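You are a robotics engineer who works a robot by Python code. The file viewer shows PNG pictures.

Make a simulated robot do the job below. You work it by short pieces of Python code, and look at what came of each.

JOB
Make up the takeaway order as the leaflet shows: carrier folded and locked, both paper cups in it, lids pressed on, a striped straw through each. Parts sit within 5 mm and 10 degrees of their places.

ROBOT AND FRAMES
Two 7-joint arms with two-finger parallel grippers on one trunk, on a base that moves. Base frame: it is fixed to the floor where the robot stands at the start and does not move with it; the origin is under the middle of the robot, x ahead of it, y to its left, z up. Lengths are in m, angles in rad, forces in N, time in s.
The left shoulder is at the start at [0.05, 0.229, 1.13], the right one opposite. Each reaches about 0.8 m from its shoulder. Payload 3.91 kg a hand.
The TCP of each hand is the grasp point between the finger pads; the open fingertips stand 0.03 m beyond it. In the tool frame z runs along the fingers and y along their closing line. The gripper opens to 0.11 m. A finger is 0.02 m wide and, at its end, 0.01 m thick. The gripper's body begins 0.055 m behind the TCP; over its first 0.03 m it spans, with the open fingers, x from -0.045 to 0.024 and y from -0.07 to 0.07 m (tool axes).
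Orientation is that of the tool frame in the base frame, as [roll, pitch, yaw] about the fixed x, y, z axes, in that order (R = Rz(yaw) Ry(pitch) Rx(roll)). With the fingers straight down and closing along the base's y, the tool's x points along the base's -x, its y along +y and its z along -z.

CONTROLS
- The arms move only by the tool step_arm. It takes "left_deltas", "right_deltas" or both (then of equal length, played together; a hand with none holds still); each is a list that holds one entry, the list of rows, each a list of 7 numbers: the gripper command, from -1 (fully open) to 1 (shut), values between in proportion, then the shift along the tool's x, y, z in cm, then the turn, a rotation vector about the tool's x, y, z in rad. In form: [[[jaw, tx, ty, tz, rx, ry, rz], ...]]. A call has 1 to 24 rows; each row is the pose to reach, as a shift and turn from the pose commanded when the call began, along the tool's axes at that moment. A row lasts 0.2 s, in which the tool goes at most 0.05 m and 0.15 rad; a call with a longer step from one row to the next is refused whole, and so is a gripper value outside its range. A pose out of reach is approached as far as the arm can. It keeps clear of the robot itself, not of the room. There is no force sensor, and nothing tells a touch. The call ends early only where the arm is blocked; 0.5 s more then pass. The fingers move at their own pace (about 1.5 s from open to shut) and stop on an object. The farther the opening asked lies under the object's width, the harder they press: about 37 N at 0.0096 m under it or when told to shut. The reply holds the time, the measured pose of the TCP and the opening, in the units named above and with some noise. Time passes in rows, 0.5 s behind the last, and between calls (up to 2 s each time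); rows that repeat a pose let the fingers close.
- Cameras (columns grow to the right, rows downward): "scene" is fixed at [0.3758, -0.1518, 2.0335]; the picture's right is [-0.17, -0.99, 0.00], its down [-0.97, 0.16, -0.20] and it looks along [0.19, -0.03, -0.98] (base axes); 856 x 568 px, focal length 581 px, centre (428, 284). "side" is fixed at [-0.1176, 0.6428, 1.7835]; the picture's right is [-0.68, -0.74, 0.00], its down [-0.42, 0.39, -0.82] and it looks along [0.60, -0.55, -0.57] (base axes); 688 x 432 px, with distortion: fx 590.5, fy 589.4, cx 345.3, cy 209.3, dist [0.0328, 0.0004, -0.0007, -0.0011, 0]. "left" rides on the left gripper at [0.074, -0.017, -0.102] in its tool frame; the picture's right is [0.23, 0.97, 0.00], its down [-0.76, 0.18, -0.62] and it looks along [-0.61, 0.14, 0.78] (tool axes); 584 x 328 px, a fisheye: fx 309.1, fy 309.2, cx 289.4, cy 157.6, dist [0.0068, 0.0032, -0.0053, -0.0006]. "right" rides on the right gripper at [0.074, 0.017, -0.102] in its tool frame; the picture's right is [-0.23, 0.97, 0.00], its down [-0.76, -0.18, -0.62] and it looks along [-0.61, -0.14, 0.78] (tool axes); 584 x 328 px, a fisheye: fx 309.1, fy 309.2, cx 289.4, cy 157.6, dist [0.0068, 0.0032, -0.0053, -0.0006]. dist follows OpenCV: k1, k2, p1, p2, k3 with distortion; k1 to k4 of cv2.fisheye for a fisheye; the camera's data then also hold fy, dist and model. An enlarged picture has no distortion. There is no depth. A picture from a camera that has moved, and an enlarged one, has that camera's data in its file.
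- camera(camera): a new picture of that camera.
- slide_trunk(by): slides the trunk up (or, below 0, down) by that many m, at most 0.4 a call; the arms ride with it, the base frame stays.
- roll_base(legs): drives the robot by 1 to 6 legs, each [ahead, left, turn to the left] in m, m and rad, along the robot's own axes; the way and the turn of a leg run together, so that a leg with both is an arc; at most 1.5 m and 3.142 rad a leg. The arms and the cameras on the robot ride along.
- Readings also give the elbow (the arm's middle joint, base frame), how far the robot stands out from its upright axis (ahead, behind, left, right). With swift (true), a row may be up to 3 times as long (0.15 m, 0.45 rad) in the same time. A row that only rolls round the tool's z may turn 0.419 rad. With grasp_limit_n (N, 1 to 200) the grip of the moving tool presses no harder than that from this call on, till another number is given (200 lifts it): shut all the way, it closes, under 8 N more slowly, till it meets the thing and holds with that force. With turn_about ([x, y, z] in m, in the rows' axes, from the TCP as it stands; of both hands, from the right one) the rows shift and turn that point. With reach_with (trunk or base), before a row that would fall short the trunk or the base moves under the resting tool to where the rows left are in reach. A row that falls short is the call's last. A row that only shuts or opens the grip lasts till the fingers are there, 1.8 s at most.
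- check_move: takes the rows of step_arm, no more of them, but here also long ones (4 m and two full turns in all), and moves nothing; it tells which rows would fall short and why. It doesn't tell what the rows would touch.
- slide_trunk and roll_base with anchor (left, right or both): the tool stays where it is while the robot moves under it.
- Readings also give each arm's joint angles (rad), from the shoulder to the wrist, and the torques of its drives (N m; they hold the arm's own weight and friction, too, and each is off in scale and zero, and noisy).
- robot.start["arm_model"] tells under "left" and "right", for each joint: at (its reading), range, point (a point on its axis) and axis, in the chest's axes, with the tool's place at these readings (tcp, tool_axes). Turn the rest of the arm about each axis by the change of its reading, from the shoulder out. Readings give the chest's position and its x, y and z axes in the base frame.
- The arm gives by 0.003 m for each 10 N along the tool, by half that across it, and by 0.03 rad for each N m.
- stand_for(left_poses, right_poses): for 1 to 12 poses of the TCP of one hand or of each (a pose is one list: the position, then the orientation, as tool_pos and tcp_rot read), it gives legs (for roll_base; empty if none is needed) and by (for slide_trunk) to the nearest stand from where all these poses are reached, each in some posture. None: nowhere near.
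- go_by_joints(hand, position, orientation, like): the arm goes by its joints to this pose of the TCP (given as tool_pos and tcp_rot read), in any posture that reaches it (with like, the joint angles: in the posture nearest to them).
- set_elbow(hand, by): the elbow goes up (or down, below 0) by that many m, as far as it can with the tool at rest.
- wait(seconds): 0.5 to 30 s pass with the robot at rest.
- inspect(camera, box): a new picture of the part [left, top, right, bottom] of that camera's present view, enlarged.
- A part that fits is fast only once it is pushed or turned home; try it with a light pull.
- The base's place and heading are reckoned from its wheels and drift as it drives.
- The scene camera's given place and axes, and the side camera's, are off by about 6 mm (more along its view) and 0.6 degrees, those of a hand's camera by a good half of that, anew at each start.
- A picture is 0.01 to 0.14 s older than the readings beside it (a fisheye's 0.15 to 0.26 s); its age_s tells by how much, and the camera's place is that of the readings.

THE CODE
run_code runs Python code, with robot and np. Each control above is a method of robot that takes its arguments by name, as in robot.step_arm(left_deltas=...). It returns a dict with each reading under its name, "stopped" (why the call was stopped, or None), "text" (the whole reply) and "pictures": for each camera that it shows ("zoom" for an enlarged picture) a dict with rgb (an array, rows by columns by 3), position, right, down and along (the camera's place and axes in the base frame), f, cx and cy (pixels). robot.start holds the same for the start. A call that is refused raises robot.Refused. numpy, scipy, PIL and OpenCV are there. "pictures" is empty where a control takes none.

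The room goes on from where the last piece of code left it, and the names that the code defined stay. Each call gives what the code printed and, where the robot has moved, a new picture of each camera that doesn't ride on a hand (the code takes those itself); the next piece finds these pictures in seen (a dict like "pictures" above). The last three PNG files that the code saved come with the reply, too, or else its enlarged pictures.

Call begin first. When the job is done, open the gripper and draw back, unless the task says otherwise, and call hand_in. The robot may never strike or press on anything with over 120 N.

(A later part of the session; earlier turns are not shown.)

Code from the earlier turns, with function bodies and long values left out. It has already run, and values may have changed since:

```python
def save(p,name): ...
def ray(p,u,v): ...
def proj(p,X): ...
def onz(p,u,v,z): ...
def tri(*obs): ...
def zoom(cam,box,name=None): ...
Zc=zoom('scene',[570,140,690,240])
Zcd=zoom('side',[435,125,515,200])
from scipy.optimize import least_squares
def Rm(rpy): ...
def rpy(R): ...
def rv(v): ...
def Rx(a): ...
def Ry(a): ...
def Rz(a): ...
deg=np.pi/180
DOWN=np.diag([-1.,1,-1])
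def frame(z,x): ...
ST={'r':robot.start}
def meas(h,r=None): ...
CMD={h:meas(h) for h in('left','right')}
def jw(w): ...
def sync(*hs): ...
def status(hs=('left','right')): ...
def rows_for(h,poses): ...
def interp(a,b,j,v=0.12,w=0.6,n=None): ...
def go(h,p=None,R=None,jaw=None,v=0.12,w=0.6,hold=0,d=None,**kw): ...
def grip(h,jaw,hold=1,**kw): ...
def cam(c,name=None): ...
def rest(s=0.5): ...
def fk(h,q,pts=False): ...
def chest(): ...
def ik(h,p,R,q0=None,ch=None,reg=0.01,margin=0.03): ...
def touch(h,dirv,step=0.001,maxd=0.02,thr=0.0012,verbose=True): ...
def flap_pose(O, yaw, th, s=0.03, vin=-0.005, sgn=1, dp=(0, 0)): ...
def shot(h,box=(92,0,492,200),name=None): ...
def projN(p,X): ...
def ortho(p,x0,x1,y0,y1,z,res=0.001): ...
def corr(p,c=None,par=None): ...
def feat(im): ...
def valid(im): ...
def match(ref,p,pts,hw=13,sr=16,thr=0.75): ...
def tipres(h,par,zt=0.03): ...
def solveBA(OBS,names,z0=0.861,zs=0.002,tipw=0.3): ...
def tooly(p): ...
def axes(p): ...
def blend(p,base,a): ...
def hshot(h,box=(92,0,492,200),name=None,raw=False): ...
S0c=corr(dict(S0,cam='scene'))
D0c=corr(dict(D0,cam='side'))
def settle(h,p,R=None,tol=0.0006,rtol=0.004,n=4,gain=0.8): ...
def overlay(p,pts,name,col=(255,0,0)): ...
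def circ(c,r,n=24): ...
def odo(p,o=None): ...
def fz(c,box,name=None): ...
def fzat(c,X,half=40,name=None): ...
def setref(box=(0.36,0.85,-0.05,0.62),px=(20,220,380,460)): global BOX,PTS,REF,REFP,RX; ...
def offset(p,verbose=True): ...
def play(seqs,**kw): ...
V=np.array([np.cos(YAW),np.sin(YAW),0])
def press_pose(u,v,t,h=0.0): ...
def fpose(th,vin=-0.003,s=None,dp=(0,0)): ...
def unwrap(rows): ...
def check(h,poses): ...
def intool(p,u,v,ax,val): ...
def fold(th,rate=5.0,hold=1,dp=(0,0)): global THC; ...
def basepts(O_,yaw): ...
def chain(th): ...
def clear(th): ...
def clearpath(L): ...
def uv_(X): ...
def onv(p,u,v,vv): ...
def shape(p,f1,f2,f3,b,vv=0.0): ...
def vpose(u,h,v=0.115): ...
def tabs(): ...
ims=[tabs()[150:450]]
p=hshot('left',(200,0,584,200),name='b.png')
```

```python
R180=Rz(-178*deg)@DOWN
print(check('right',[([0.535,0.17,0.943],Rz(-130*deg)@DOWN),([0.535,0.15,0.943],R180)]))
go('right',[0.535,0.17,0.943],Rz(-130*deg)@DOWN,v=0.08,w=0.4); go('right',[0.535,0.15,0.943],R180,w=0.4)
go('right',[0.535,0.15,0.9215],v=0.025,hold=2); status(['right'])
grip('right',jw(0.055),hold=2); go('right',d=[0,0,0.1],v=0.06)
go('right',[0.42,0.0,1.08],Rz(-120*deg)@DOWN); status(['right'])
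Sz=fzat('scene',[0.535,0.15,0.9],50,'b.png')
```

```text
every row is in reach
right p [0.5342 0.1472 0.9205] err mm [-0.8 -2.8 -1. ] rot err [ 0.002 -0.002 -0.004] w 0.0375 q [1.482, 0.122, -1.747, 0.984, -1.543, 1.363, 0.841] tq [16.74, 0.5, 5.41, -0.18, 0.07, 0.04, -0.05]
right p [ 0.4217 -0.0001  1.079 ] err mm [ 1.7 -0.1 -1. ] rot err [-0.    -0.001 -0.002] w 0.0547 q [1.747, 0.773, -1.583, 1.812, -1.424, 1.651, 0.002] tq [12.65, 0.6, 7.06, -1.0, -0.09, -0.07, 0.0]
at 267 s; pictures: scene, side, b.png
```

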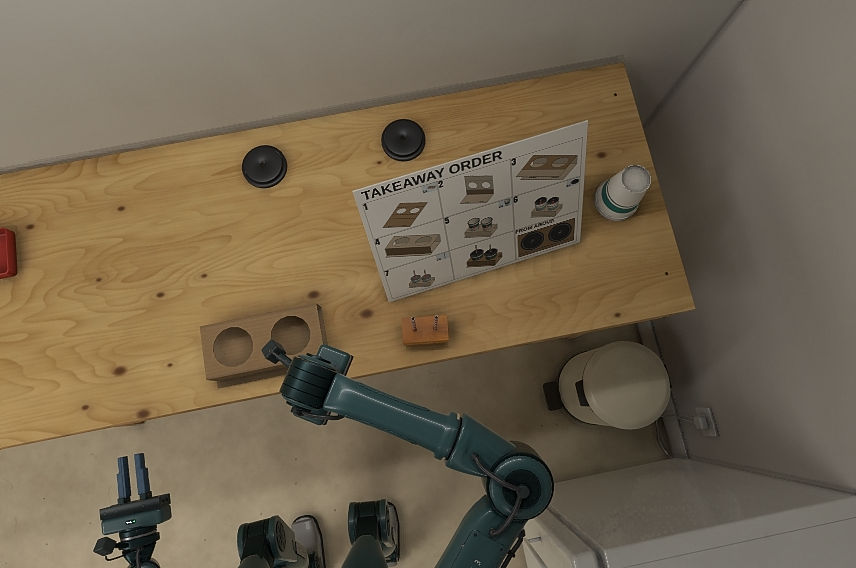

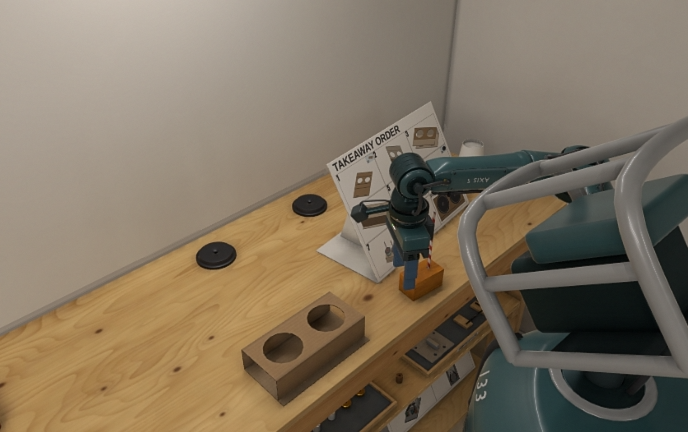

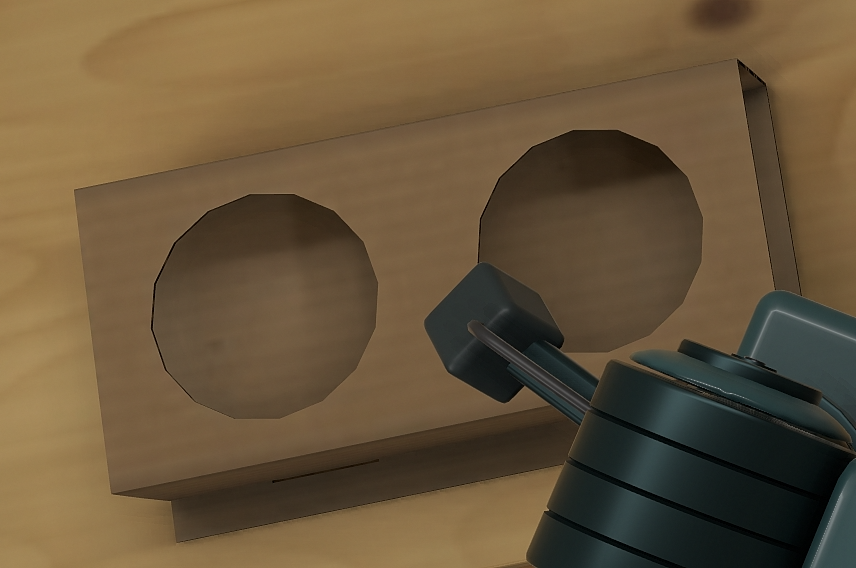

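```python
cz=lambda p,c:odo(corr(dict(p,cam=c)))
Sn=cz(seen['scene'],'scene')
print('cab floor',onz(Sn,528,488,0),onz(Sn,688,458,0))
for z in (0.6,0.8,0.9,1.0): print('cab top',z,onz(Sn,607,553,z),onz(Sn,850,492,z),onz(Sn,513,495,z))
print('bin',onz(Sn,625,385,0.35),onz(Sn,545,395,0.03),'wall corner',onz(Sn,650,120,0.3),onz(Sn,688,458,0))
Zc_=cz(Zc,'scene'); Zcd_=cz(Zcd,'side')
print('cup bottom',tri((Zc_,463,220),(Zcd_,334,106)))
ct=tri((Zc_,463,220),(Zcd_,334,106))[0]
print('bottom dia',np.linalg.norm(onz(Zc_,380,215,ct[2])-onz(Zc_,547,226,ct[2])))
print('leaflet top',tri((S0c,353,191),(D0c,326,164))[0],tri((S0c,588,121),(D0c,430,101))[0])
Zl=fz('scene',[225,110,445,200],'a.png'); Zl2=fz('side',[185,180,345,280],'b.png')
def cupmodel(c,prof): return sum([circ([c[0],c[1],z],r,16) for z,r in prof],[])
im=overlay(Zcd_,cupmodel(ct,[(ct[2],0.0295),(0.862,0.046),(0.872,0.046)]),None); im2=overlay(Zc_,cupmodel(ct,[(ct[2],0.0295),(0.862,0.046),(0.872,0.046)]),None)
save({'rgb':np.hstack([im,im2[68:68+im.shape[0]]])},'c.png')
```

```text
cab floor [ 0.0328 -0.4432  0.    ] [ 0.0411 -0.9989  0.    ]
cab top 0.6 [-0.0372 -0.5117  0.6   ] [ 0.0025 -1.1126  0.6   ] [ 0.1242 -0.3194  0.6   ]
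cab top 0.8 [ 0.0202 -0.4619  0.8   ] [ 0.0544 -0.9798  0.8   ] [ 0.1593 -0.2962  0.8   ]
cab top 0.9 [ 0.0489 -0.437   0.9   ] [ 0.0804 -0.9135  0.9   ] [ 0.1769 -0.2846  0.9   ]
cab top 1.0 [ 0.0776 -0.4121  1.    ] [ 0.1063 -0.8471  1.    ] [ 0.1944 -0.2729  1.    ]
bin [ 0.3251 -0.7241  0.35  ] [ 0.3258 -0.5544  0.03  ] wall corner [ 1.1403 -1.0119  0.3   ] [ 0.0411 -0.9989  0.    ]
cup bottom (array([ 0.7286, -0.6228,  0.9778]), array([0.0001, 0.0001]))
bottom dia 0.05728959435313739
leaflet top [ 0.7361 -0.0842  1.1217] [ 0.7983 -0.5012  1.1211]
at 267 s; pictures: a.png, b.png, c.png
```

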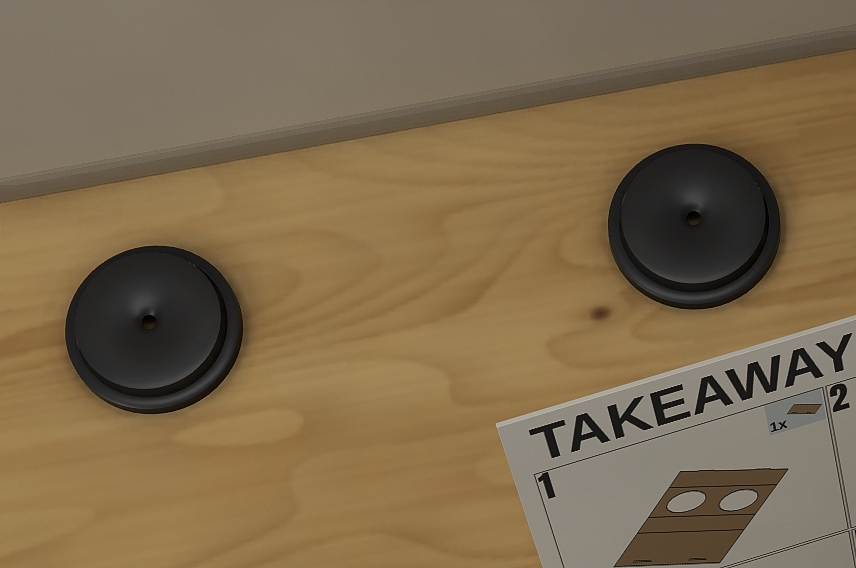

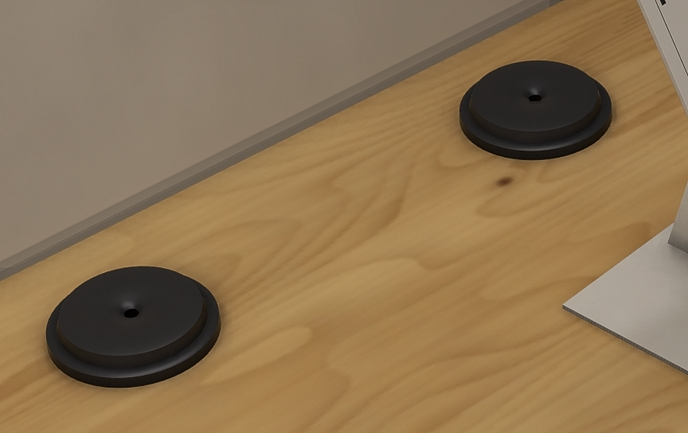

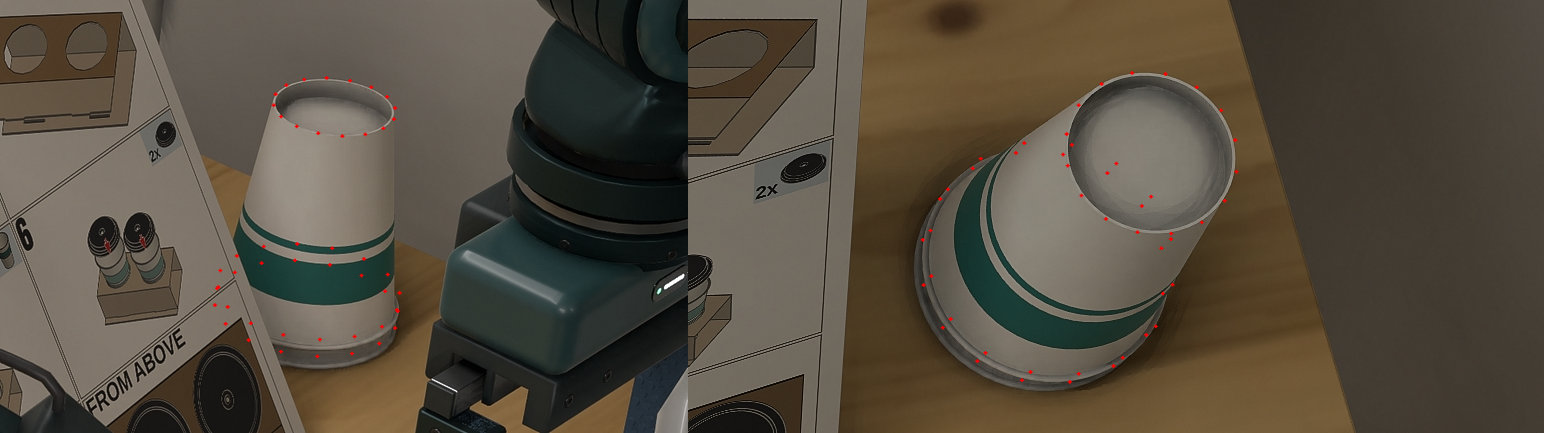

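```python
def gbj(h,P,R,like=None):
    kw={} if like is None else {'like':[float(x) for x in like]}
    r=robot.go_by_joints(hand=h,position=[float(x) for x in P],orientation=rpy(R),**kw); ST['r']=r; CMD[h]=(np.array(P,float),R)
    if r['stopped']: print('STOPPED',r['stopped']); sync(h)
    status([h]); return r
def drive(legs):
    c0,R0_=chest(); r=robot.roll_base(legs=legs); ST['r']=r
    print(r['stopped'],r['robot x, y, heading'],r['chest position'],r['stands out']); sync(); 
    print([l for l in r['text'].split('\n') if l.strip() and 'joints allow a turn' not in l and not any(l.startswith(s) for s in('t:','left_','right_','trunk travel','robot x','stands out','chest'))])
def trunk(by):
    r=robot.slide_trunk(by=by); ST['r']=r; print(r['stopped'],r['chest position'],r['trunk travel left (down, up)']); sync()
go('left',d=[0,0.03,0.14],jaw=-1)
gbj('left',[0.33,0.42,1.18],DOWN,like=[1.8,1.0,-1.3,2.0,-1.3,1.9,-2.0])
go('right',[0.31,-0.08,1.19],DOWN,jaw=-1); status(['right'])
print(ST['r']['left_elbow'],ST['r']['right_elbow'])
```

```text
NOTE: ['left hand out of reach, approached as far as the arm can: row 6 (row 6: joint 4 at its end (1 is at the shoulder); short by 0.007 m and 0.0 rad)']
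STOPPED: None
Traceback (most recent call last):
  File "code65", line 13, in <module>
    go('left',d=[0,0.03,0.14],jaw=-1)
    ~~^^^^^^^^^^^^^^^^^^^^^^^^^^^^^^^
  File "code8", line 63, in go
    return play({h:s+[s[-1]]*hold},**kw)
  File "code31", line 19, in play
    print('STOPPED:',r['stopped']); sync(*seqs.keys()); raise RuntimeError('stopped')
                                                        ^^^^^^^^^^^^^^^^^^^^^^^^^^^^^
RuntimeError: stopped
at 269 s; pictures: scene, side
```

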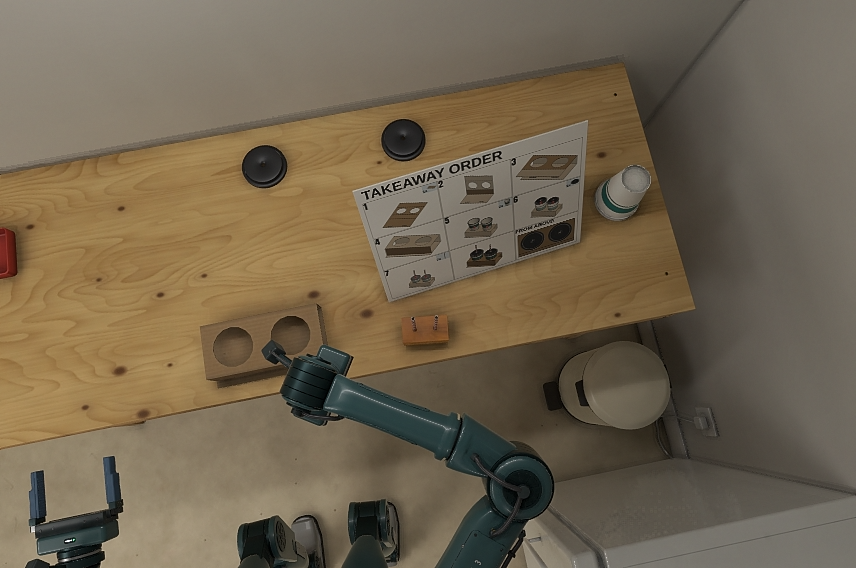

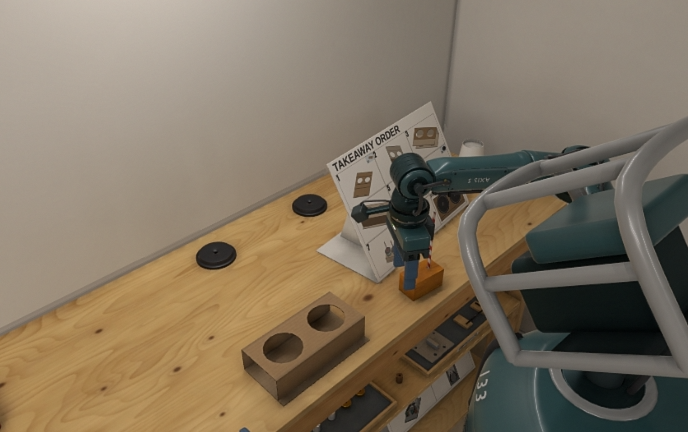

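```python
status(['left'])
gbj('left',[0.33,0.42,1.18],DOWN,like=[1.8,1.0,-1.3,2.0,-1.3,1.9,-2.0])
go('right',[0.31,-0.08,1.19],DOWN,jaw=-1); status(['right'])
print(ST['r']['left_elbow'],ST['r']['right_elbow'])
```

```text
left p [0.3367 0.4558 1.02  ] err mm [0. 0. 0.] rot err [0. 0. 0.] w 0.1095 q [0.318, 1.379, -1.267, 2.519, -1.004, -1.311, -1.236] tq [2.64, 7.12, 1.17, 3.02, -1.02, -0.39, -0.03]
left p [0.3304 0.4199 1.1796] err mm [ 0.4 -0.1 -0.4] rot err [-0.001 -0.004  0.001] w 0.1095 q [1.857, 1.012, -1.335, 2.053, -1.197, 1.913, -2.021] tq [7.92, -2.39, 2.82, -2.57, -0.05, 0.01, -0.01]
right p [ 0.3094 -0.0801  1.1889] err mm [-0.6 -0.1 -1.1] rot err [-0.001 -0.004  0.001] w 0.1096 q [1.946, 1.122, -1.37, 2.107, -1.136, 1.932, -2.054] tq [7.94, -2.42, 5.86, -2.9, 0.1, 0.12, 0.01]
[0.1884, 0.6641, 1.2657] [0.1645, -0.3169, 1.2648]
at 278 s; pictures: scene, side
```

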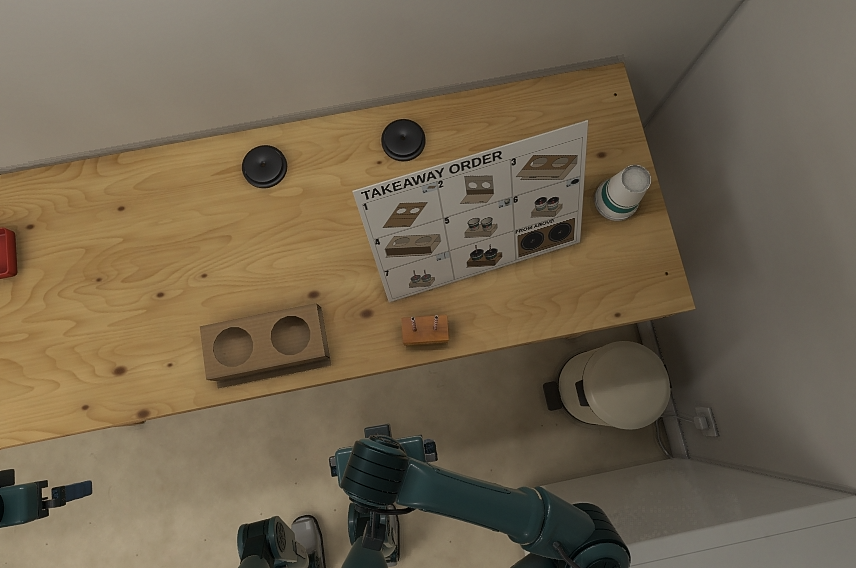

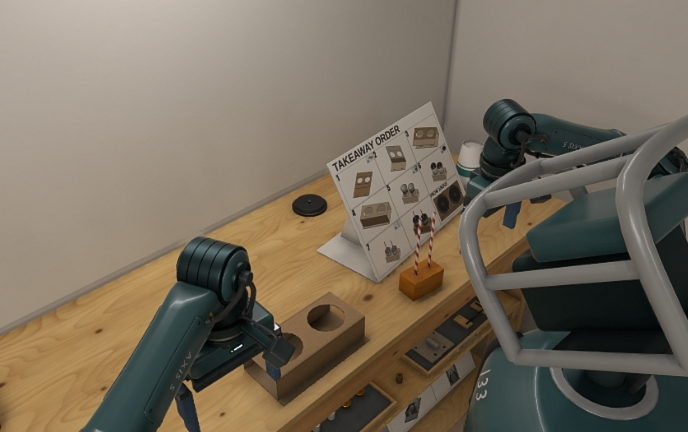

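```python
SCAR=dict(zoom('scene',[170,260,380,400])); SCAR['cam']='scene'
SRIGHT=dict(zoom('scene',[480,120,760,360])); SRIGHT['cam']='scene'
SSTRAW=dict(zoom('scene',[380,295,470,355])); SSTRAW['cam']='scene'
save(SCAR,'a.png')
drive([[0.2,-0.15,0],[0,-0.2,0]])
```

```text
stopped in leg 2: the robot was blocked (the scanner: something stands in the base's way); the commanded pose is now the measured one [0.1691, -0.1016, 0.014] [0.1692, -0.1037, 1.2043] [0.405, 0.295, 0.547, 0.564]
["stopped in leg 2: the robot was blocked (the scanner: something stands in the base's way); the commanded pose is now the measured one"]
at 285 s; pictures: scene, side, a.png
```

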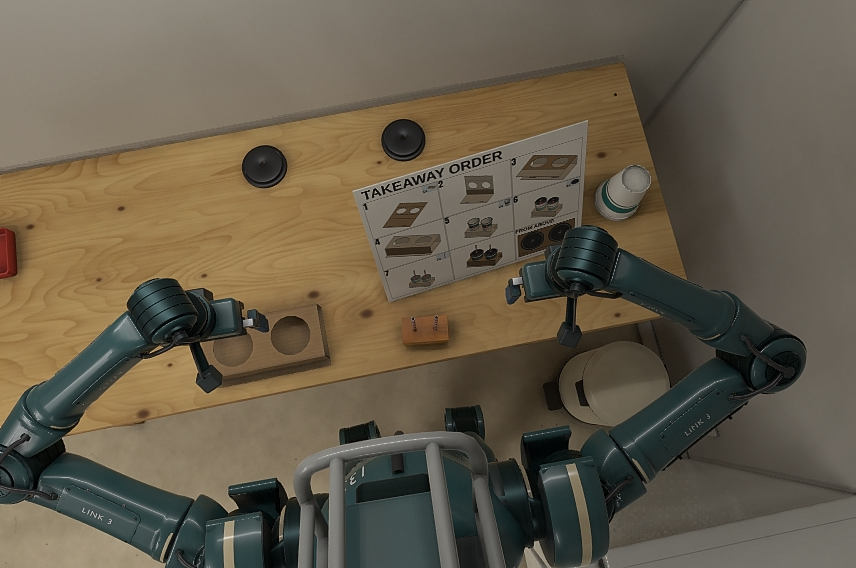

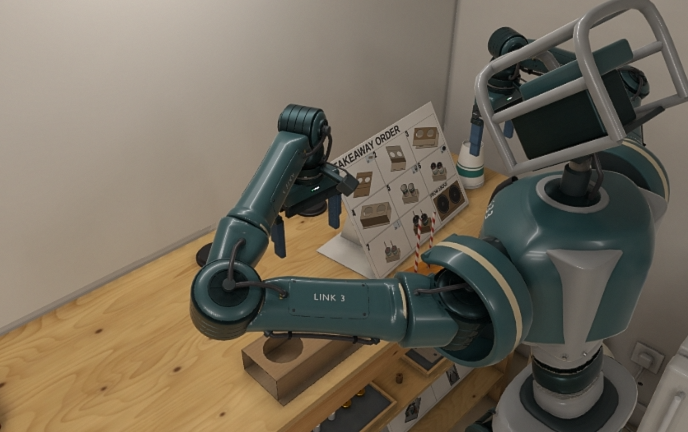

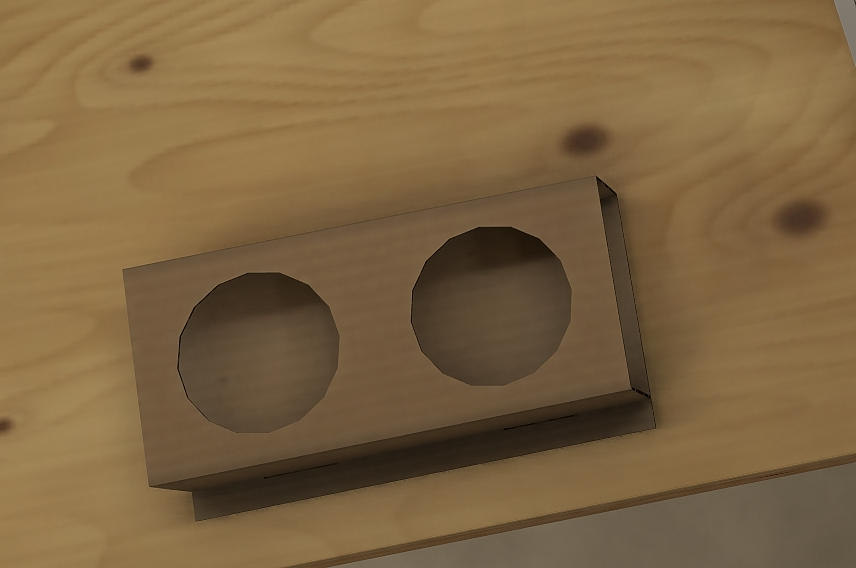

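```python
RC=Rz(-25*deg)@DOWN
print(check('right',[([0.62,-0.6,1.17],RC),([0.68,-0.61,1.1],RC),([0.728,-0.623,1.05],RC),([0.728,-0.623,0.985],RC)]))
go('right',[0.62,-0.6,1.17],RC); go('right',[0.64,-0.61,1.08],RC,hold=2); rest(); status(['right']); print(ST['r']['right_elbow'])
c1=hshot('right',name='a.png')
go('right',[0.715,-0.62,1.06],RC,hold=2); rest(); status(['right'])
c2=hshot('right',name='b.png')
```

```text
every row is in reach
right p [ 0.6388 -0.6076  1.0803] err mm [-1.2  2.4  0.3] rot err [0.001 0.002 0.001] w 0.1096 q [1.627, 1.243, -1.447, 1.328, -1.592, 1.749, -2.611] tq [11.01, -0.19, 6.25, 0.34, 0.04, 0.08, -0.04]
[0.343, -0.6182, 1.2182]
right p [ 0.7119 -0.6186  1.0592] err mm [-3.1  1.4 -0.8] rot err [ 0.004  0.003 -0.   ] w 0.1096 q [1.599, 0.96, -1.459, 0.864, -1.644, 1.686, -2.794] tq [13.64, 0.46, 4.82, 0.24, 0.06, 0.03, -0.03]
at 291 s; pictures: scene, side, a.png, b.png
```

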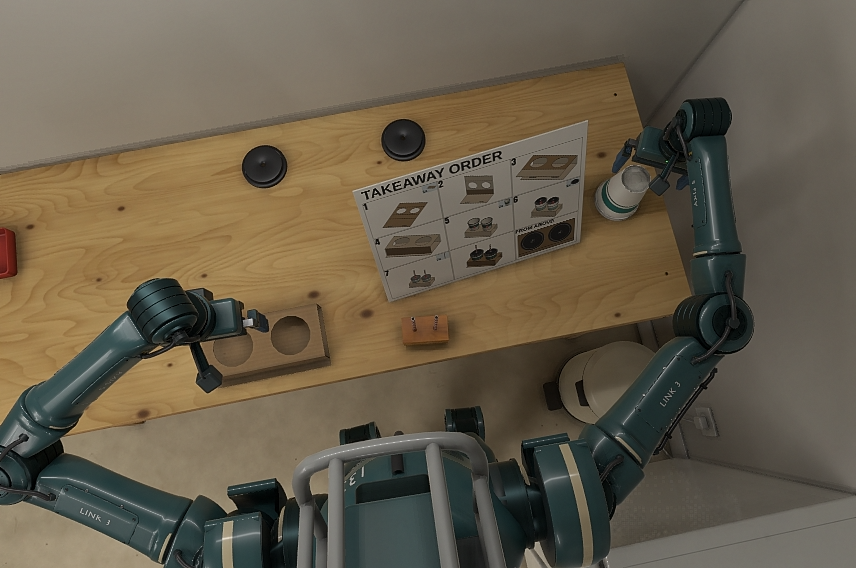

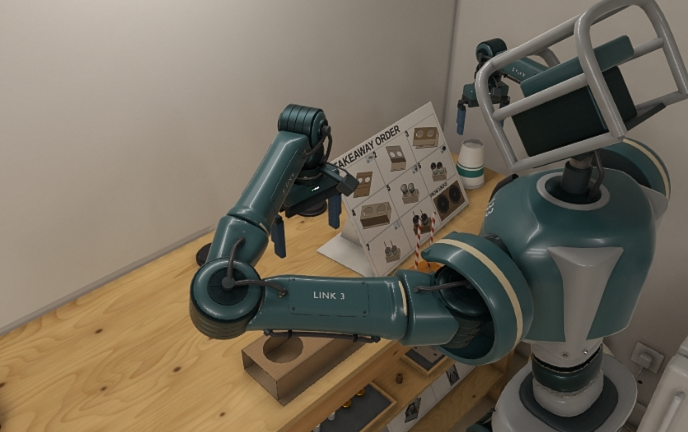

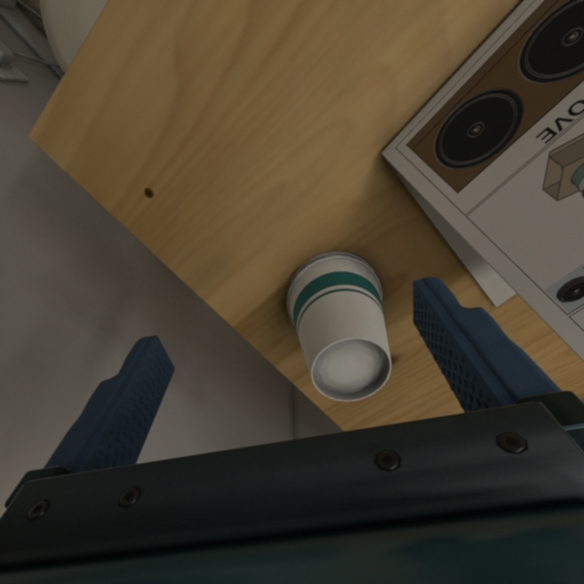

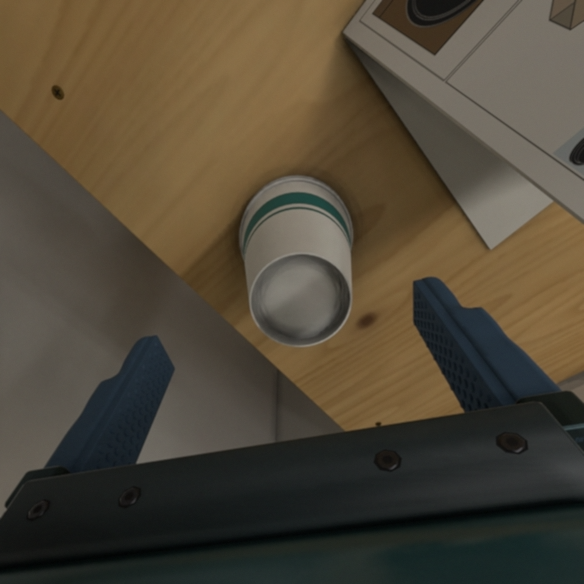

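```python
def fitcirc(obs,x0,fixz=None,fixr=None):
    def un(x): return x[0],x[1],(x[2] if fixz is None else fixz),(x[3] if fixr is None else fixr)
    def f(x):
        cx,cy,z,r=un(x); return np.array([np.hypot(*(onz(p,u,v,z)[:2]-[cx,cy]))-r for p,L in obs for u,v in L])*1000
    s=least_squares(f,x0,x_scale=0.01,loss='soft_l1'); return np.array(un(s.x)),np.abs(s.fun).max().round(2)
top,e=fitcirc([(c1,[(311,375),(391,364),(351,337),(350,402)]),(c2,[(249,303),(353,297),(301,252),(301,347)])],[0.728,-0.62,0.985,0.029]); print(top,e)
print(fitcirc([(c1,[(286,300),(383,288),(333,251),(300,267),(368,263)]),(c2,[(238,238),(354,232),(296,175),(254,193),(338,192)])],[0.728,-0.62,0.862,0.046],fixz=0.862))
print('screw',tri((c1,149,193),(c2,58,92)),'leaf',tri((c1,381,153),(c2,342,34)))
```

```text
[ 0.7285 -0.6175  0.9793  0.0295] 0.68
(array([ 0.7276, -0.6174,  0.862 ,  0.0483]), np.float64(0.96))
screw (array([ 0.553 , -0.6853,  0.8614]), array([0.0002, 0.0002])) leaf (array([ 0.6465, -0.5203,  0.8607]), array([0.0004, 0.0004]))
at 291 s; pictures: none, as the robot has not moved
```

```python
CUP=np.array([0.7283,-0.6175])
go('right',[*CUP,1.03],RC,jaw=jw(0.095),v=0.06,hold=1); print(settle('right',[*CUP,1.03],RC,n=2))
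go('right',d=[0,0,-0.062],v=0.05,hold=1); status(['right'])
print(grip('right',1.0,hold=6,grasp_limit_n=6)); status(['right'])
go('right',d=[0,0,0.03],v=0.02,hold=2); status(['right']); rest()
c3=hshot('right',(170,0,450,180),name='a.png'); Dz=fz('side',[430,120,520,200],'b.png')
```

```text
[ 0.1 -0.5 -0.3]
right p [ 0.7307 -0.6162  0.9689] err mm [ 1.6  1.2 -0.5] rot err [-0.003 -0.     0.003] w 0.0944 q [1.429, 0.88, -1.464, 0.733, -1.634, 1.497, -2.843] tq [13.94, 2.38, 4.32, 0.31, 0.04, 0.0, 0.01]
0.0679
right p [ 0.7306 -0.6157  0.969 ] err mm [ 1.5  1.7 -0.4] rot err [ 0.    -0.003 -0.001] w 0.0679 q [1.429, 0.88, -1.463, 0.733, -1.63, 1.499, -2.843] tq [13.66, 1.79, 4.5, 0.23, 0.09, 0.07, -0.03]
right p [ 0.7292 -0.6167  1.    ] err mm [0.1 0.7 0.6] rot err [ 0.003 -0.001  0.002] w 0.0645 q [1.485, 0.892, -1.459, 0.752, -1.641, 1.562, -2.836] tq [13.77, 1.63, 4.4, 0.43, 0.03, 0.07, -0.02]
at 301 s; pictures: scene, side, a.png, b.png
```

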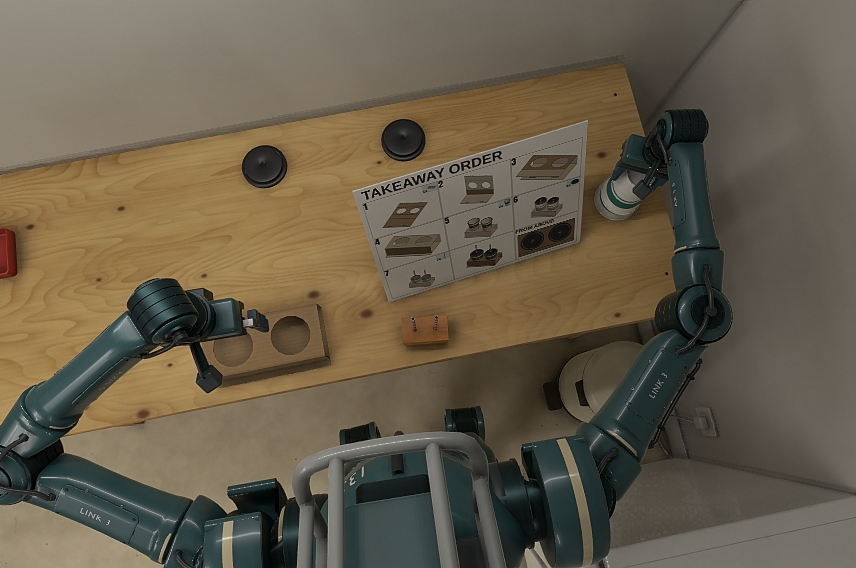

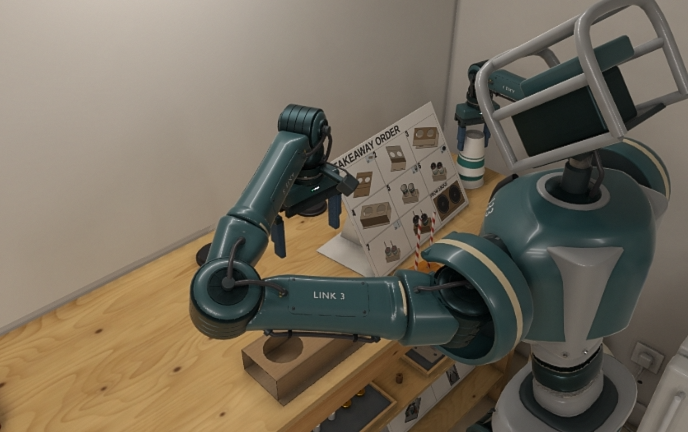

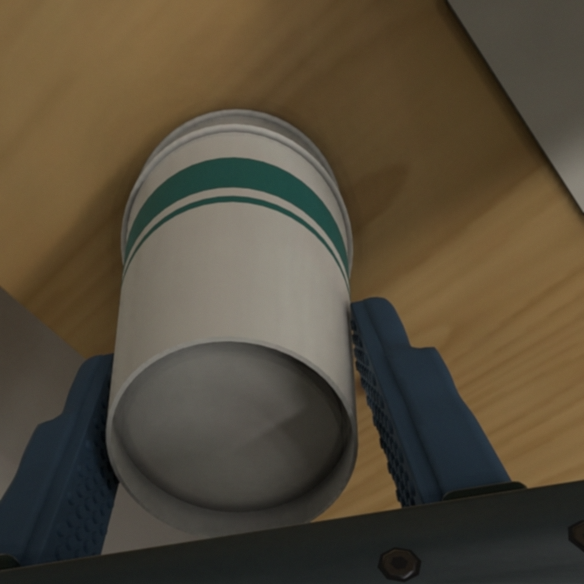

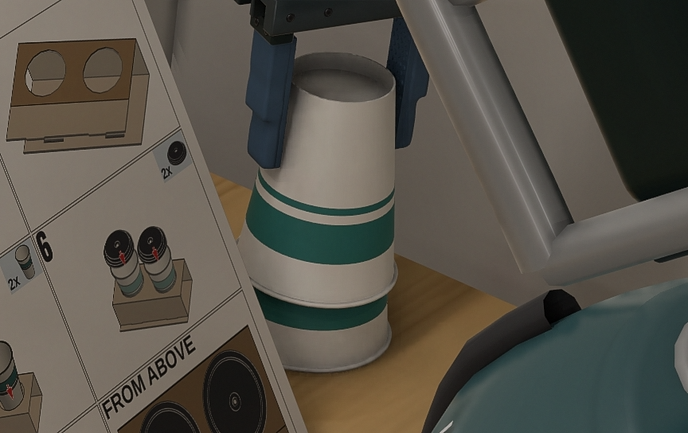

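```python
c_,e=fitcirc([(c3,[(240,341),(107,430),(357,430),(150,362),(325,375),(150,514),(320,514)])],[0.728,-0.62,1.005,0.029],fixr=0.0293); print(c_,e, c_[:3]-meas('right')[0])
c__,e=fitcirc([(c3,[(240,124),(122,240),(352,245),(160,155),(320,160)])],[0.728,-0.62,0.9,0.046],fixz=c_[2]-0.107); print(c__,e)
rest(1.0); status(['right'])
```

```text
[ 0.7312 -0.6187  1.0064  0.0293] 0.44 [ 0.0021 -0.0019  0.0065]
[ 0.7248 -0.6136  0.8994  0.0431] 0.25
right p [ 0.729  -0.6167  0.9998] err mm [-0.1  0.7  0.4] rot err [0.002 0.002 0.002] w 0.0638 q [1.485, 0.892, -1.459, 0.752, -1.641, 1.56, -2.836] tq [13.76, 1.31, 4.62, 0.19, 0.01, 0.07, -0.05]
at 302 s; pictures: scene, side
```

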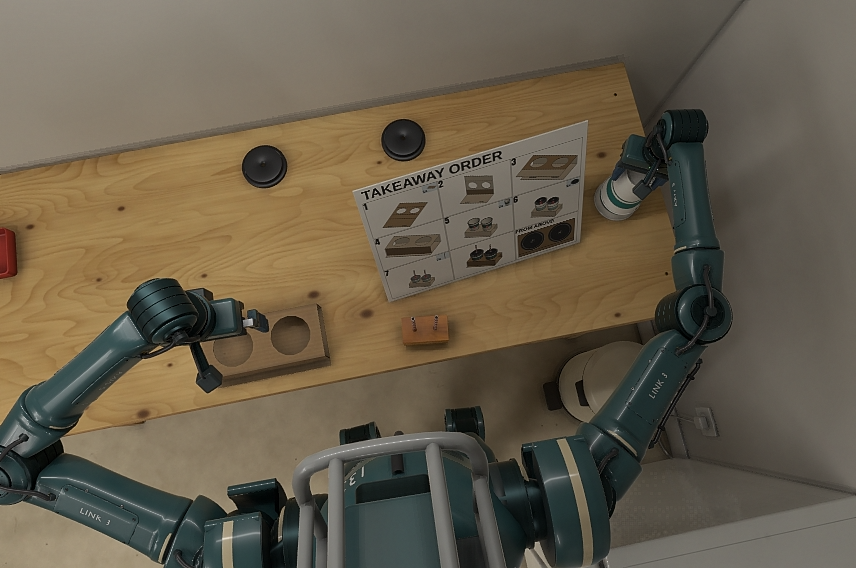

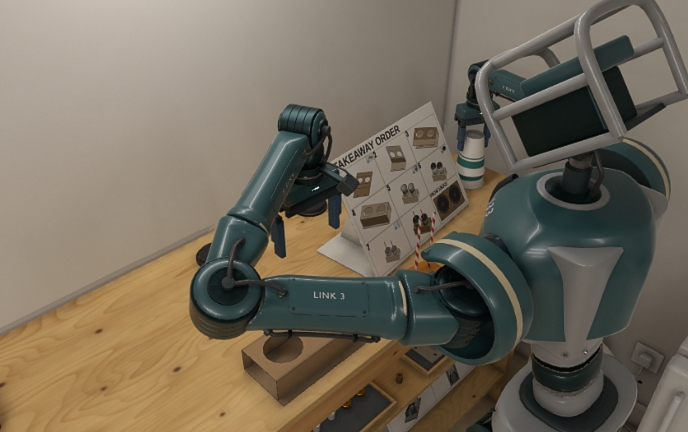

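```python
ims=[]
for i in range(4):
    rest(1.5); print(ST['r']['t'],ST['r']['right_gripper_width'])
    if i in(0,3): c4=hshot('right',(170,0,450,180)); ims.append(c4['rgb'])
save({'rgb':np.hstack(ims)},'a.png'); Dz=fz('side',[430,120,520,200],'b.png')
```

```text
303.7 0.0638
305.2 0.0638
306.7 0.0638
308.2 0.0638
at 308 s; pictures: scene, side, a.png, b.png
```

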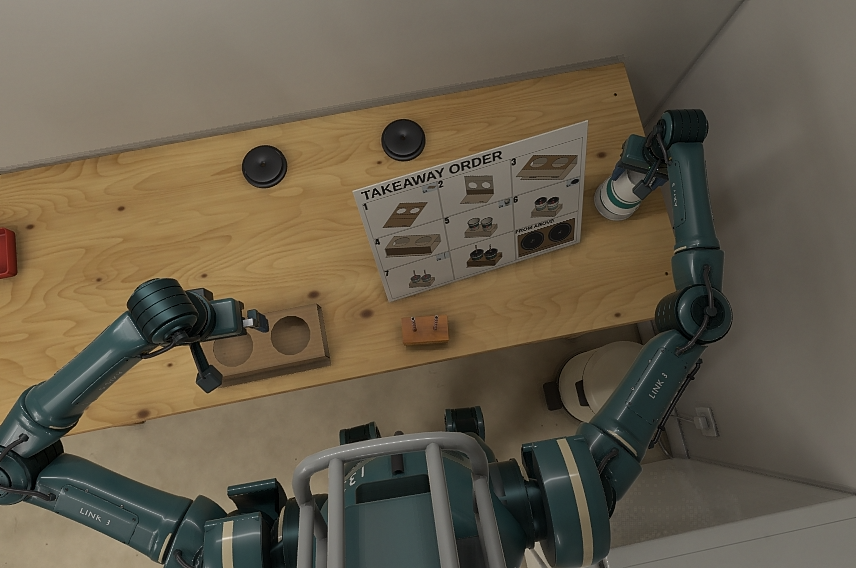

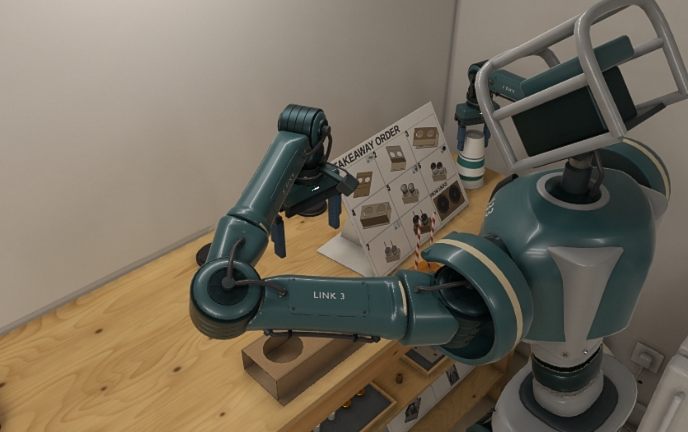

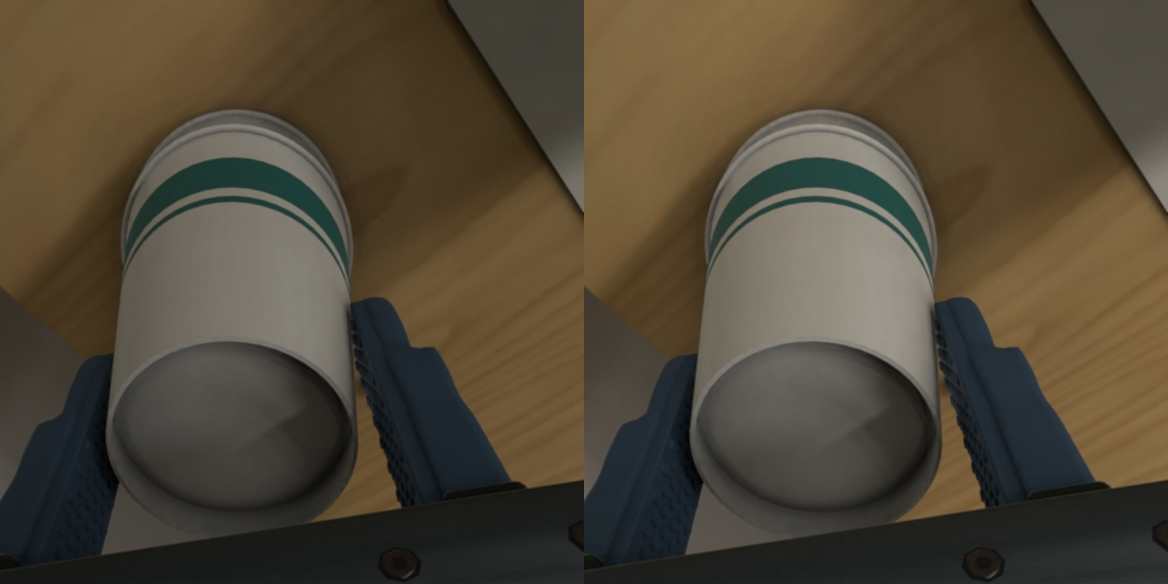

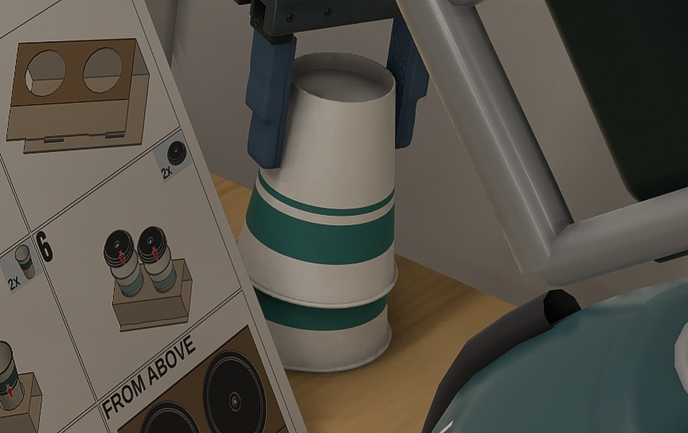

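```python
for i in range(3):
    go('right',d=[0,0,0.035],v=0.035); print(ST['r']['right_gripper_width'])
rest(); status(['right'])
c4=hshot('right',(170,0,450,180),name='a.png'); Dz=fz('side',[420,80,540,200],'b.png')
```

```text
0.0638
0.0638
0.0638
right p [ 0.7276 -0.6157  1.1027] err mm [-1.5  1.7 -1.7] rot err [0.002 0.002 0.002] w 0.0638 q [1.693, 0.855, -1.45, 0.691, -1.684, 1.766, -2.866] tq [13.68, -1.05, 4.21, 0.87, 0.02, 0.07, -0.04]
at 313 s; pictures: scene, side, a.png, b.png
```

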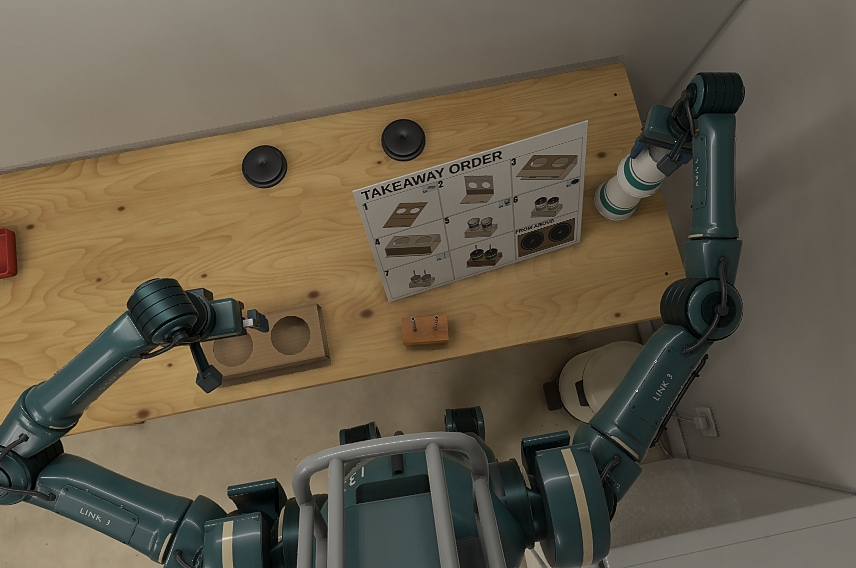

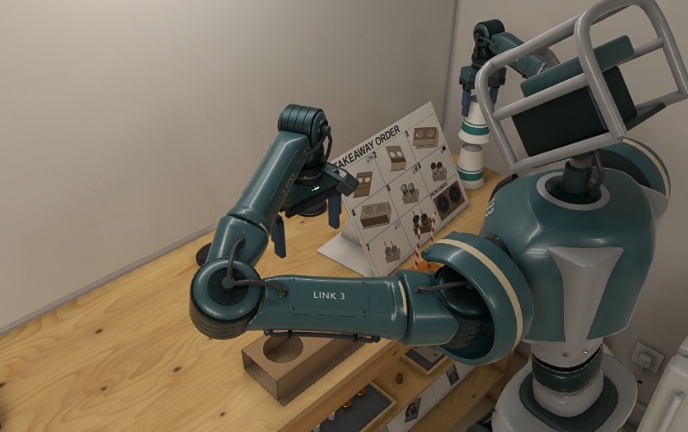

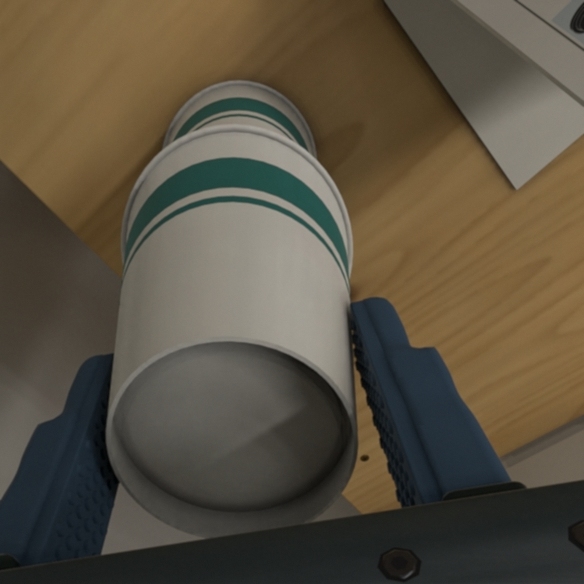

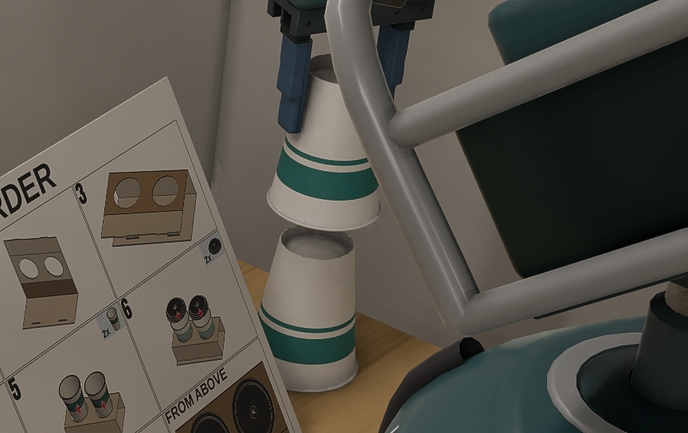

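```python
RHr=Rx(90*deg)@DOWN; RHl=Rx(-90*deg)@DOWN
HP=np.array([0.57,-0.13,1.21])
pathR=[([0.57,-0.58,1.15],DOWN),([0.57,-0.4,1.2],Rx(45*deg)@DOWN),(HP+[0,-0.1,0],RHr),(HP,RHr)]
pathL=[([0.55,0.17,1.19],Rx(-45*deg)@DOWN),(HP+[0,0.2,0],RHl),(HP+[0,0.095,0],RHl)]
print(check('right',pathR)); print(check('left',pathL))
def simpath(h,path):
    q=np.array(ST['r'][h+'_joint angles']); cur=CMD[h]; c,Rc=chest()
    for P,R in path:
        for p_,R_,_ in interp(cur,(P,R),0,n=4): q,e1,e2=ik(h,p_,R_,q0=q)
        cur=(np.array(P,float),R); print(h,q.round(2),round(e1,4),round(e2,3),'elbow',c+Rc@fk(h,q,True)[2][3])
simpath('right',pathR); simpath('left',pathL)
```

```text
every row is in reach
every row is in reach
right [ 1.76  1.39 -1.37  1.63 -1.51  1.95 -2.88] 0.0 0.0 elbow [ 0.2964 -0.6321  1.2265]
right [ 1.68  1.36 -1.3   1.75 -0.77  1.56 -2.59] 0.0 0.0 elbow [ 0.3071 -0.6294  1.2234]
right [ 1.23  1.22 -1.17  2.01 -0.19  0.8  -2.97] 0.0 0.0 elbow [ 0.3436 -0.6147  1.175 ]
right [ 1.34  0.96 -1.29  2.06 -0.33  0.51 -2.85] 0.0 0.0 elbow [ 0.4124 -0.5729  1.1699]
left [ 1.65  1.36 -1.29  1.87 -0.78  1.48 -2.53] 0.0 0.0 elbow [0.2955 0.4268 1.2213]
left [ 1.13  1.26 -1.05  1.94 -0.19  0.95 -2.97] 0.0 0.0 elbow [0.3173 0.418  1.1706]
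left [ 1.23  1.03 -1.16  2.03 -0.35  0.64 -2.84] 0.0 0.0 elbow [0.3824 0.3842 1.158 ]
at 313 s; pictures: scene, side
```

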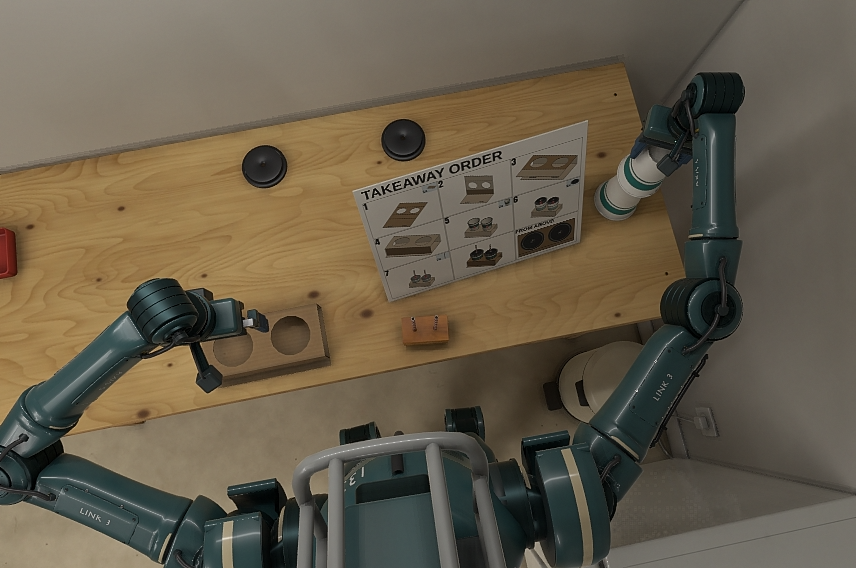

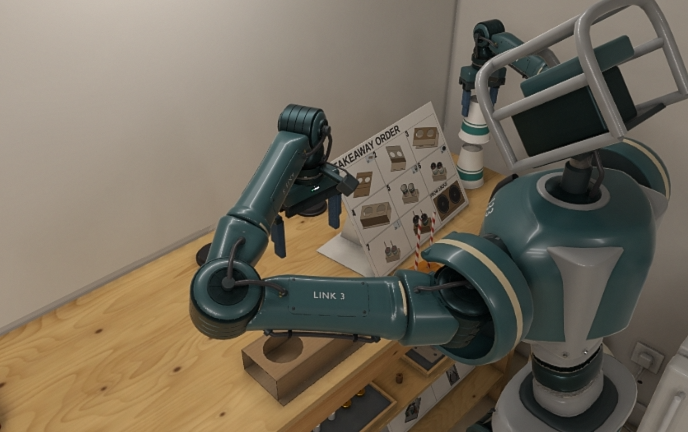

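```python
go('left',[0.52,0.15,1.04],Rz(88*deg)@DOWN,hold=2); rest(); status(['left'])
k1=hshot('left',name='a.png')
Sc_=cz(SCAR,'scene')
HL=onz(Sc_,258.5,353,0.9185); HR=onz(Sc_,491.5,306,0.9185); print(HL,HR)
overlay(k1,circ(HL,0.0385)+circ(HR,0.0385),'a.png')
go('left',[0.53,0.19,1.17],DOWN)
for P,R in pathL[:2]: go('left',P,R)
status(['left'])
for P,R in pathR: go('right',P,R,v=0.1,w=0.4); print(ST['r']['right_gripper_width'],ST['r']['right_elbow'])
rest(); status()
h1=hshot('left',name='b.png'); Sz=fzat('scene',HP+[0,0.08,0],70,'c.png')
```

```text
left p [0.5223 0.1504 1.0396] err mm [ 2.3  0.4 -0.4] rot err [ 0.002 -0.002  0.002] w 0.1095 q [1.639, 1.145, -1.578, 2.222, -1.517, 1.599, -0.539] tq [7.76, -0.8, 3.48, -1.05, -0.03, -0.01, -0.09]
[0.5351 0.2021 0.9185] [0.5398 0.0897 0.9185]
left p [0.5724 0.0684 1.2128] err mm [ 2.4 -1.6  2.8] rot err [-0.004 -0.005 -0.002] w 0.1095 q [1.29, 1.274, -1.222, 1.932, -0.122, 0.946, -3.021] tq [7.28, 2.57, 4.03, -0.67, 0.75, -0.06, -0.08]
0.0638 [0.2971, -0.6326, 1.2296]
0.0643 [0.3108, -0.6309, 1.2244]
0.0639 [0.3437, -0.6157, 1.1883]
0.0639 [0.412, -0.5667, 1.1518]
left p [0.5727 0.0694 1.2102] err mm [ 2.7 -0.6  0.2] rot err [-0.002 -0.003  0.001] w 0.1095 q [1.175, 1.265, -1.126, 1.932, -0.161, 0.949, -3.021] tq [7.86, 2.77, 4.37, -0.23, 0.75, -0.14, -0.02]
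right p [ 0.5719 -0.1287  1.2114] err mm [1.9 1.3 1.4] rot err [-0.005  0.003 -0.001] w 0.0639 q [1.19, 0.927, -1.133, 2.053, -0.522, 0.543, -2.707] tq [11.2, 1.17, 6.73, 0.9, 0.53, -0.39, -0.01]
at 332 s; pictures: scene, side, a.png, b.png, c.png
```

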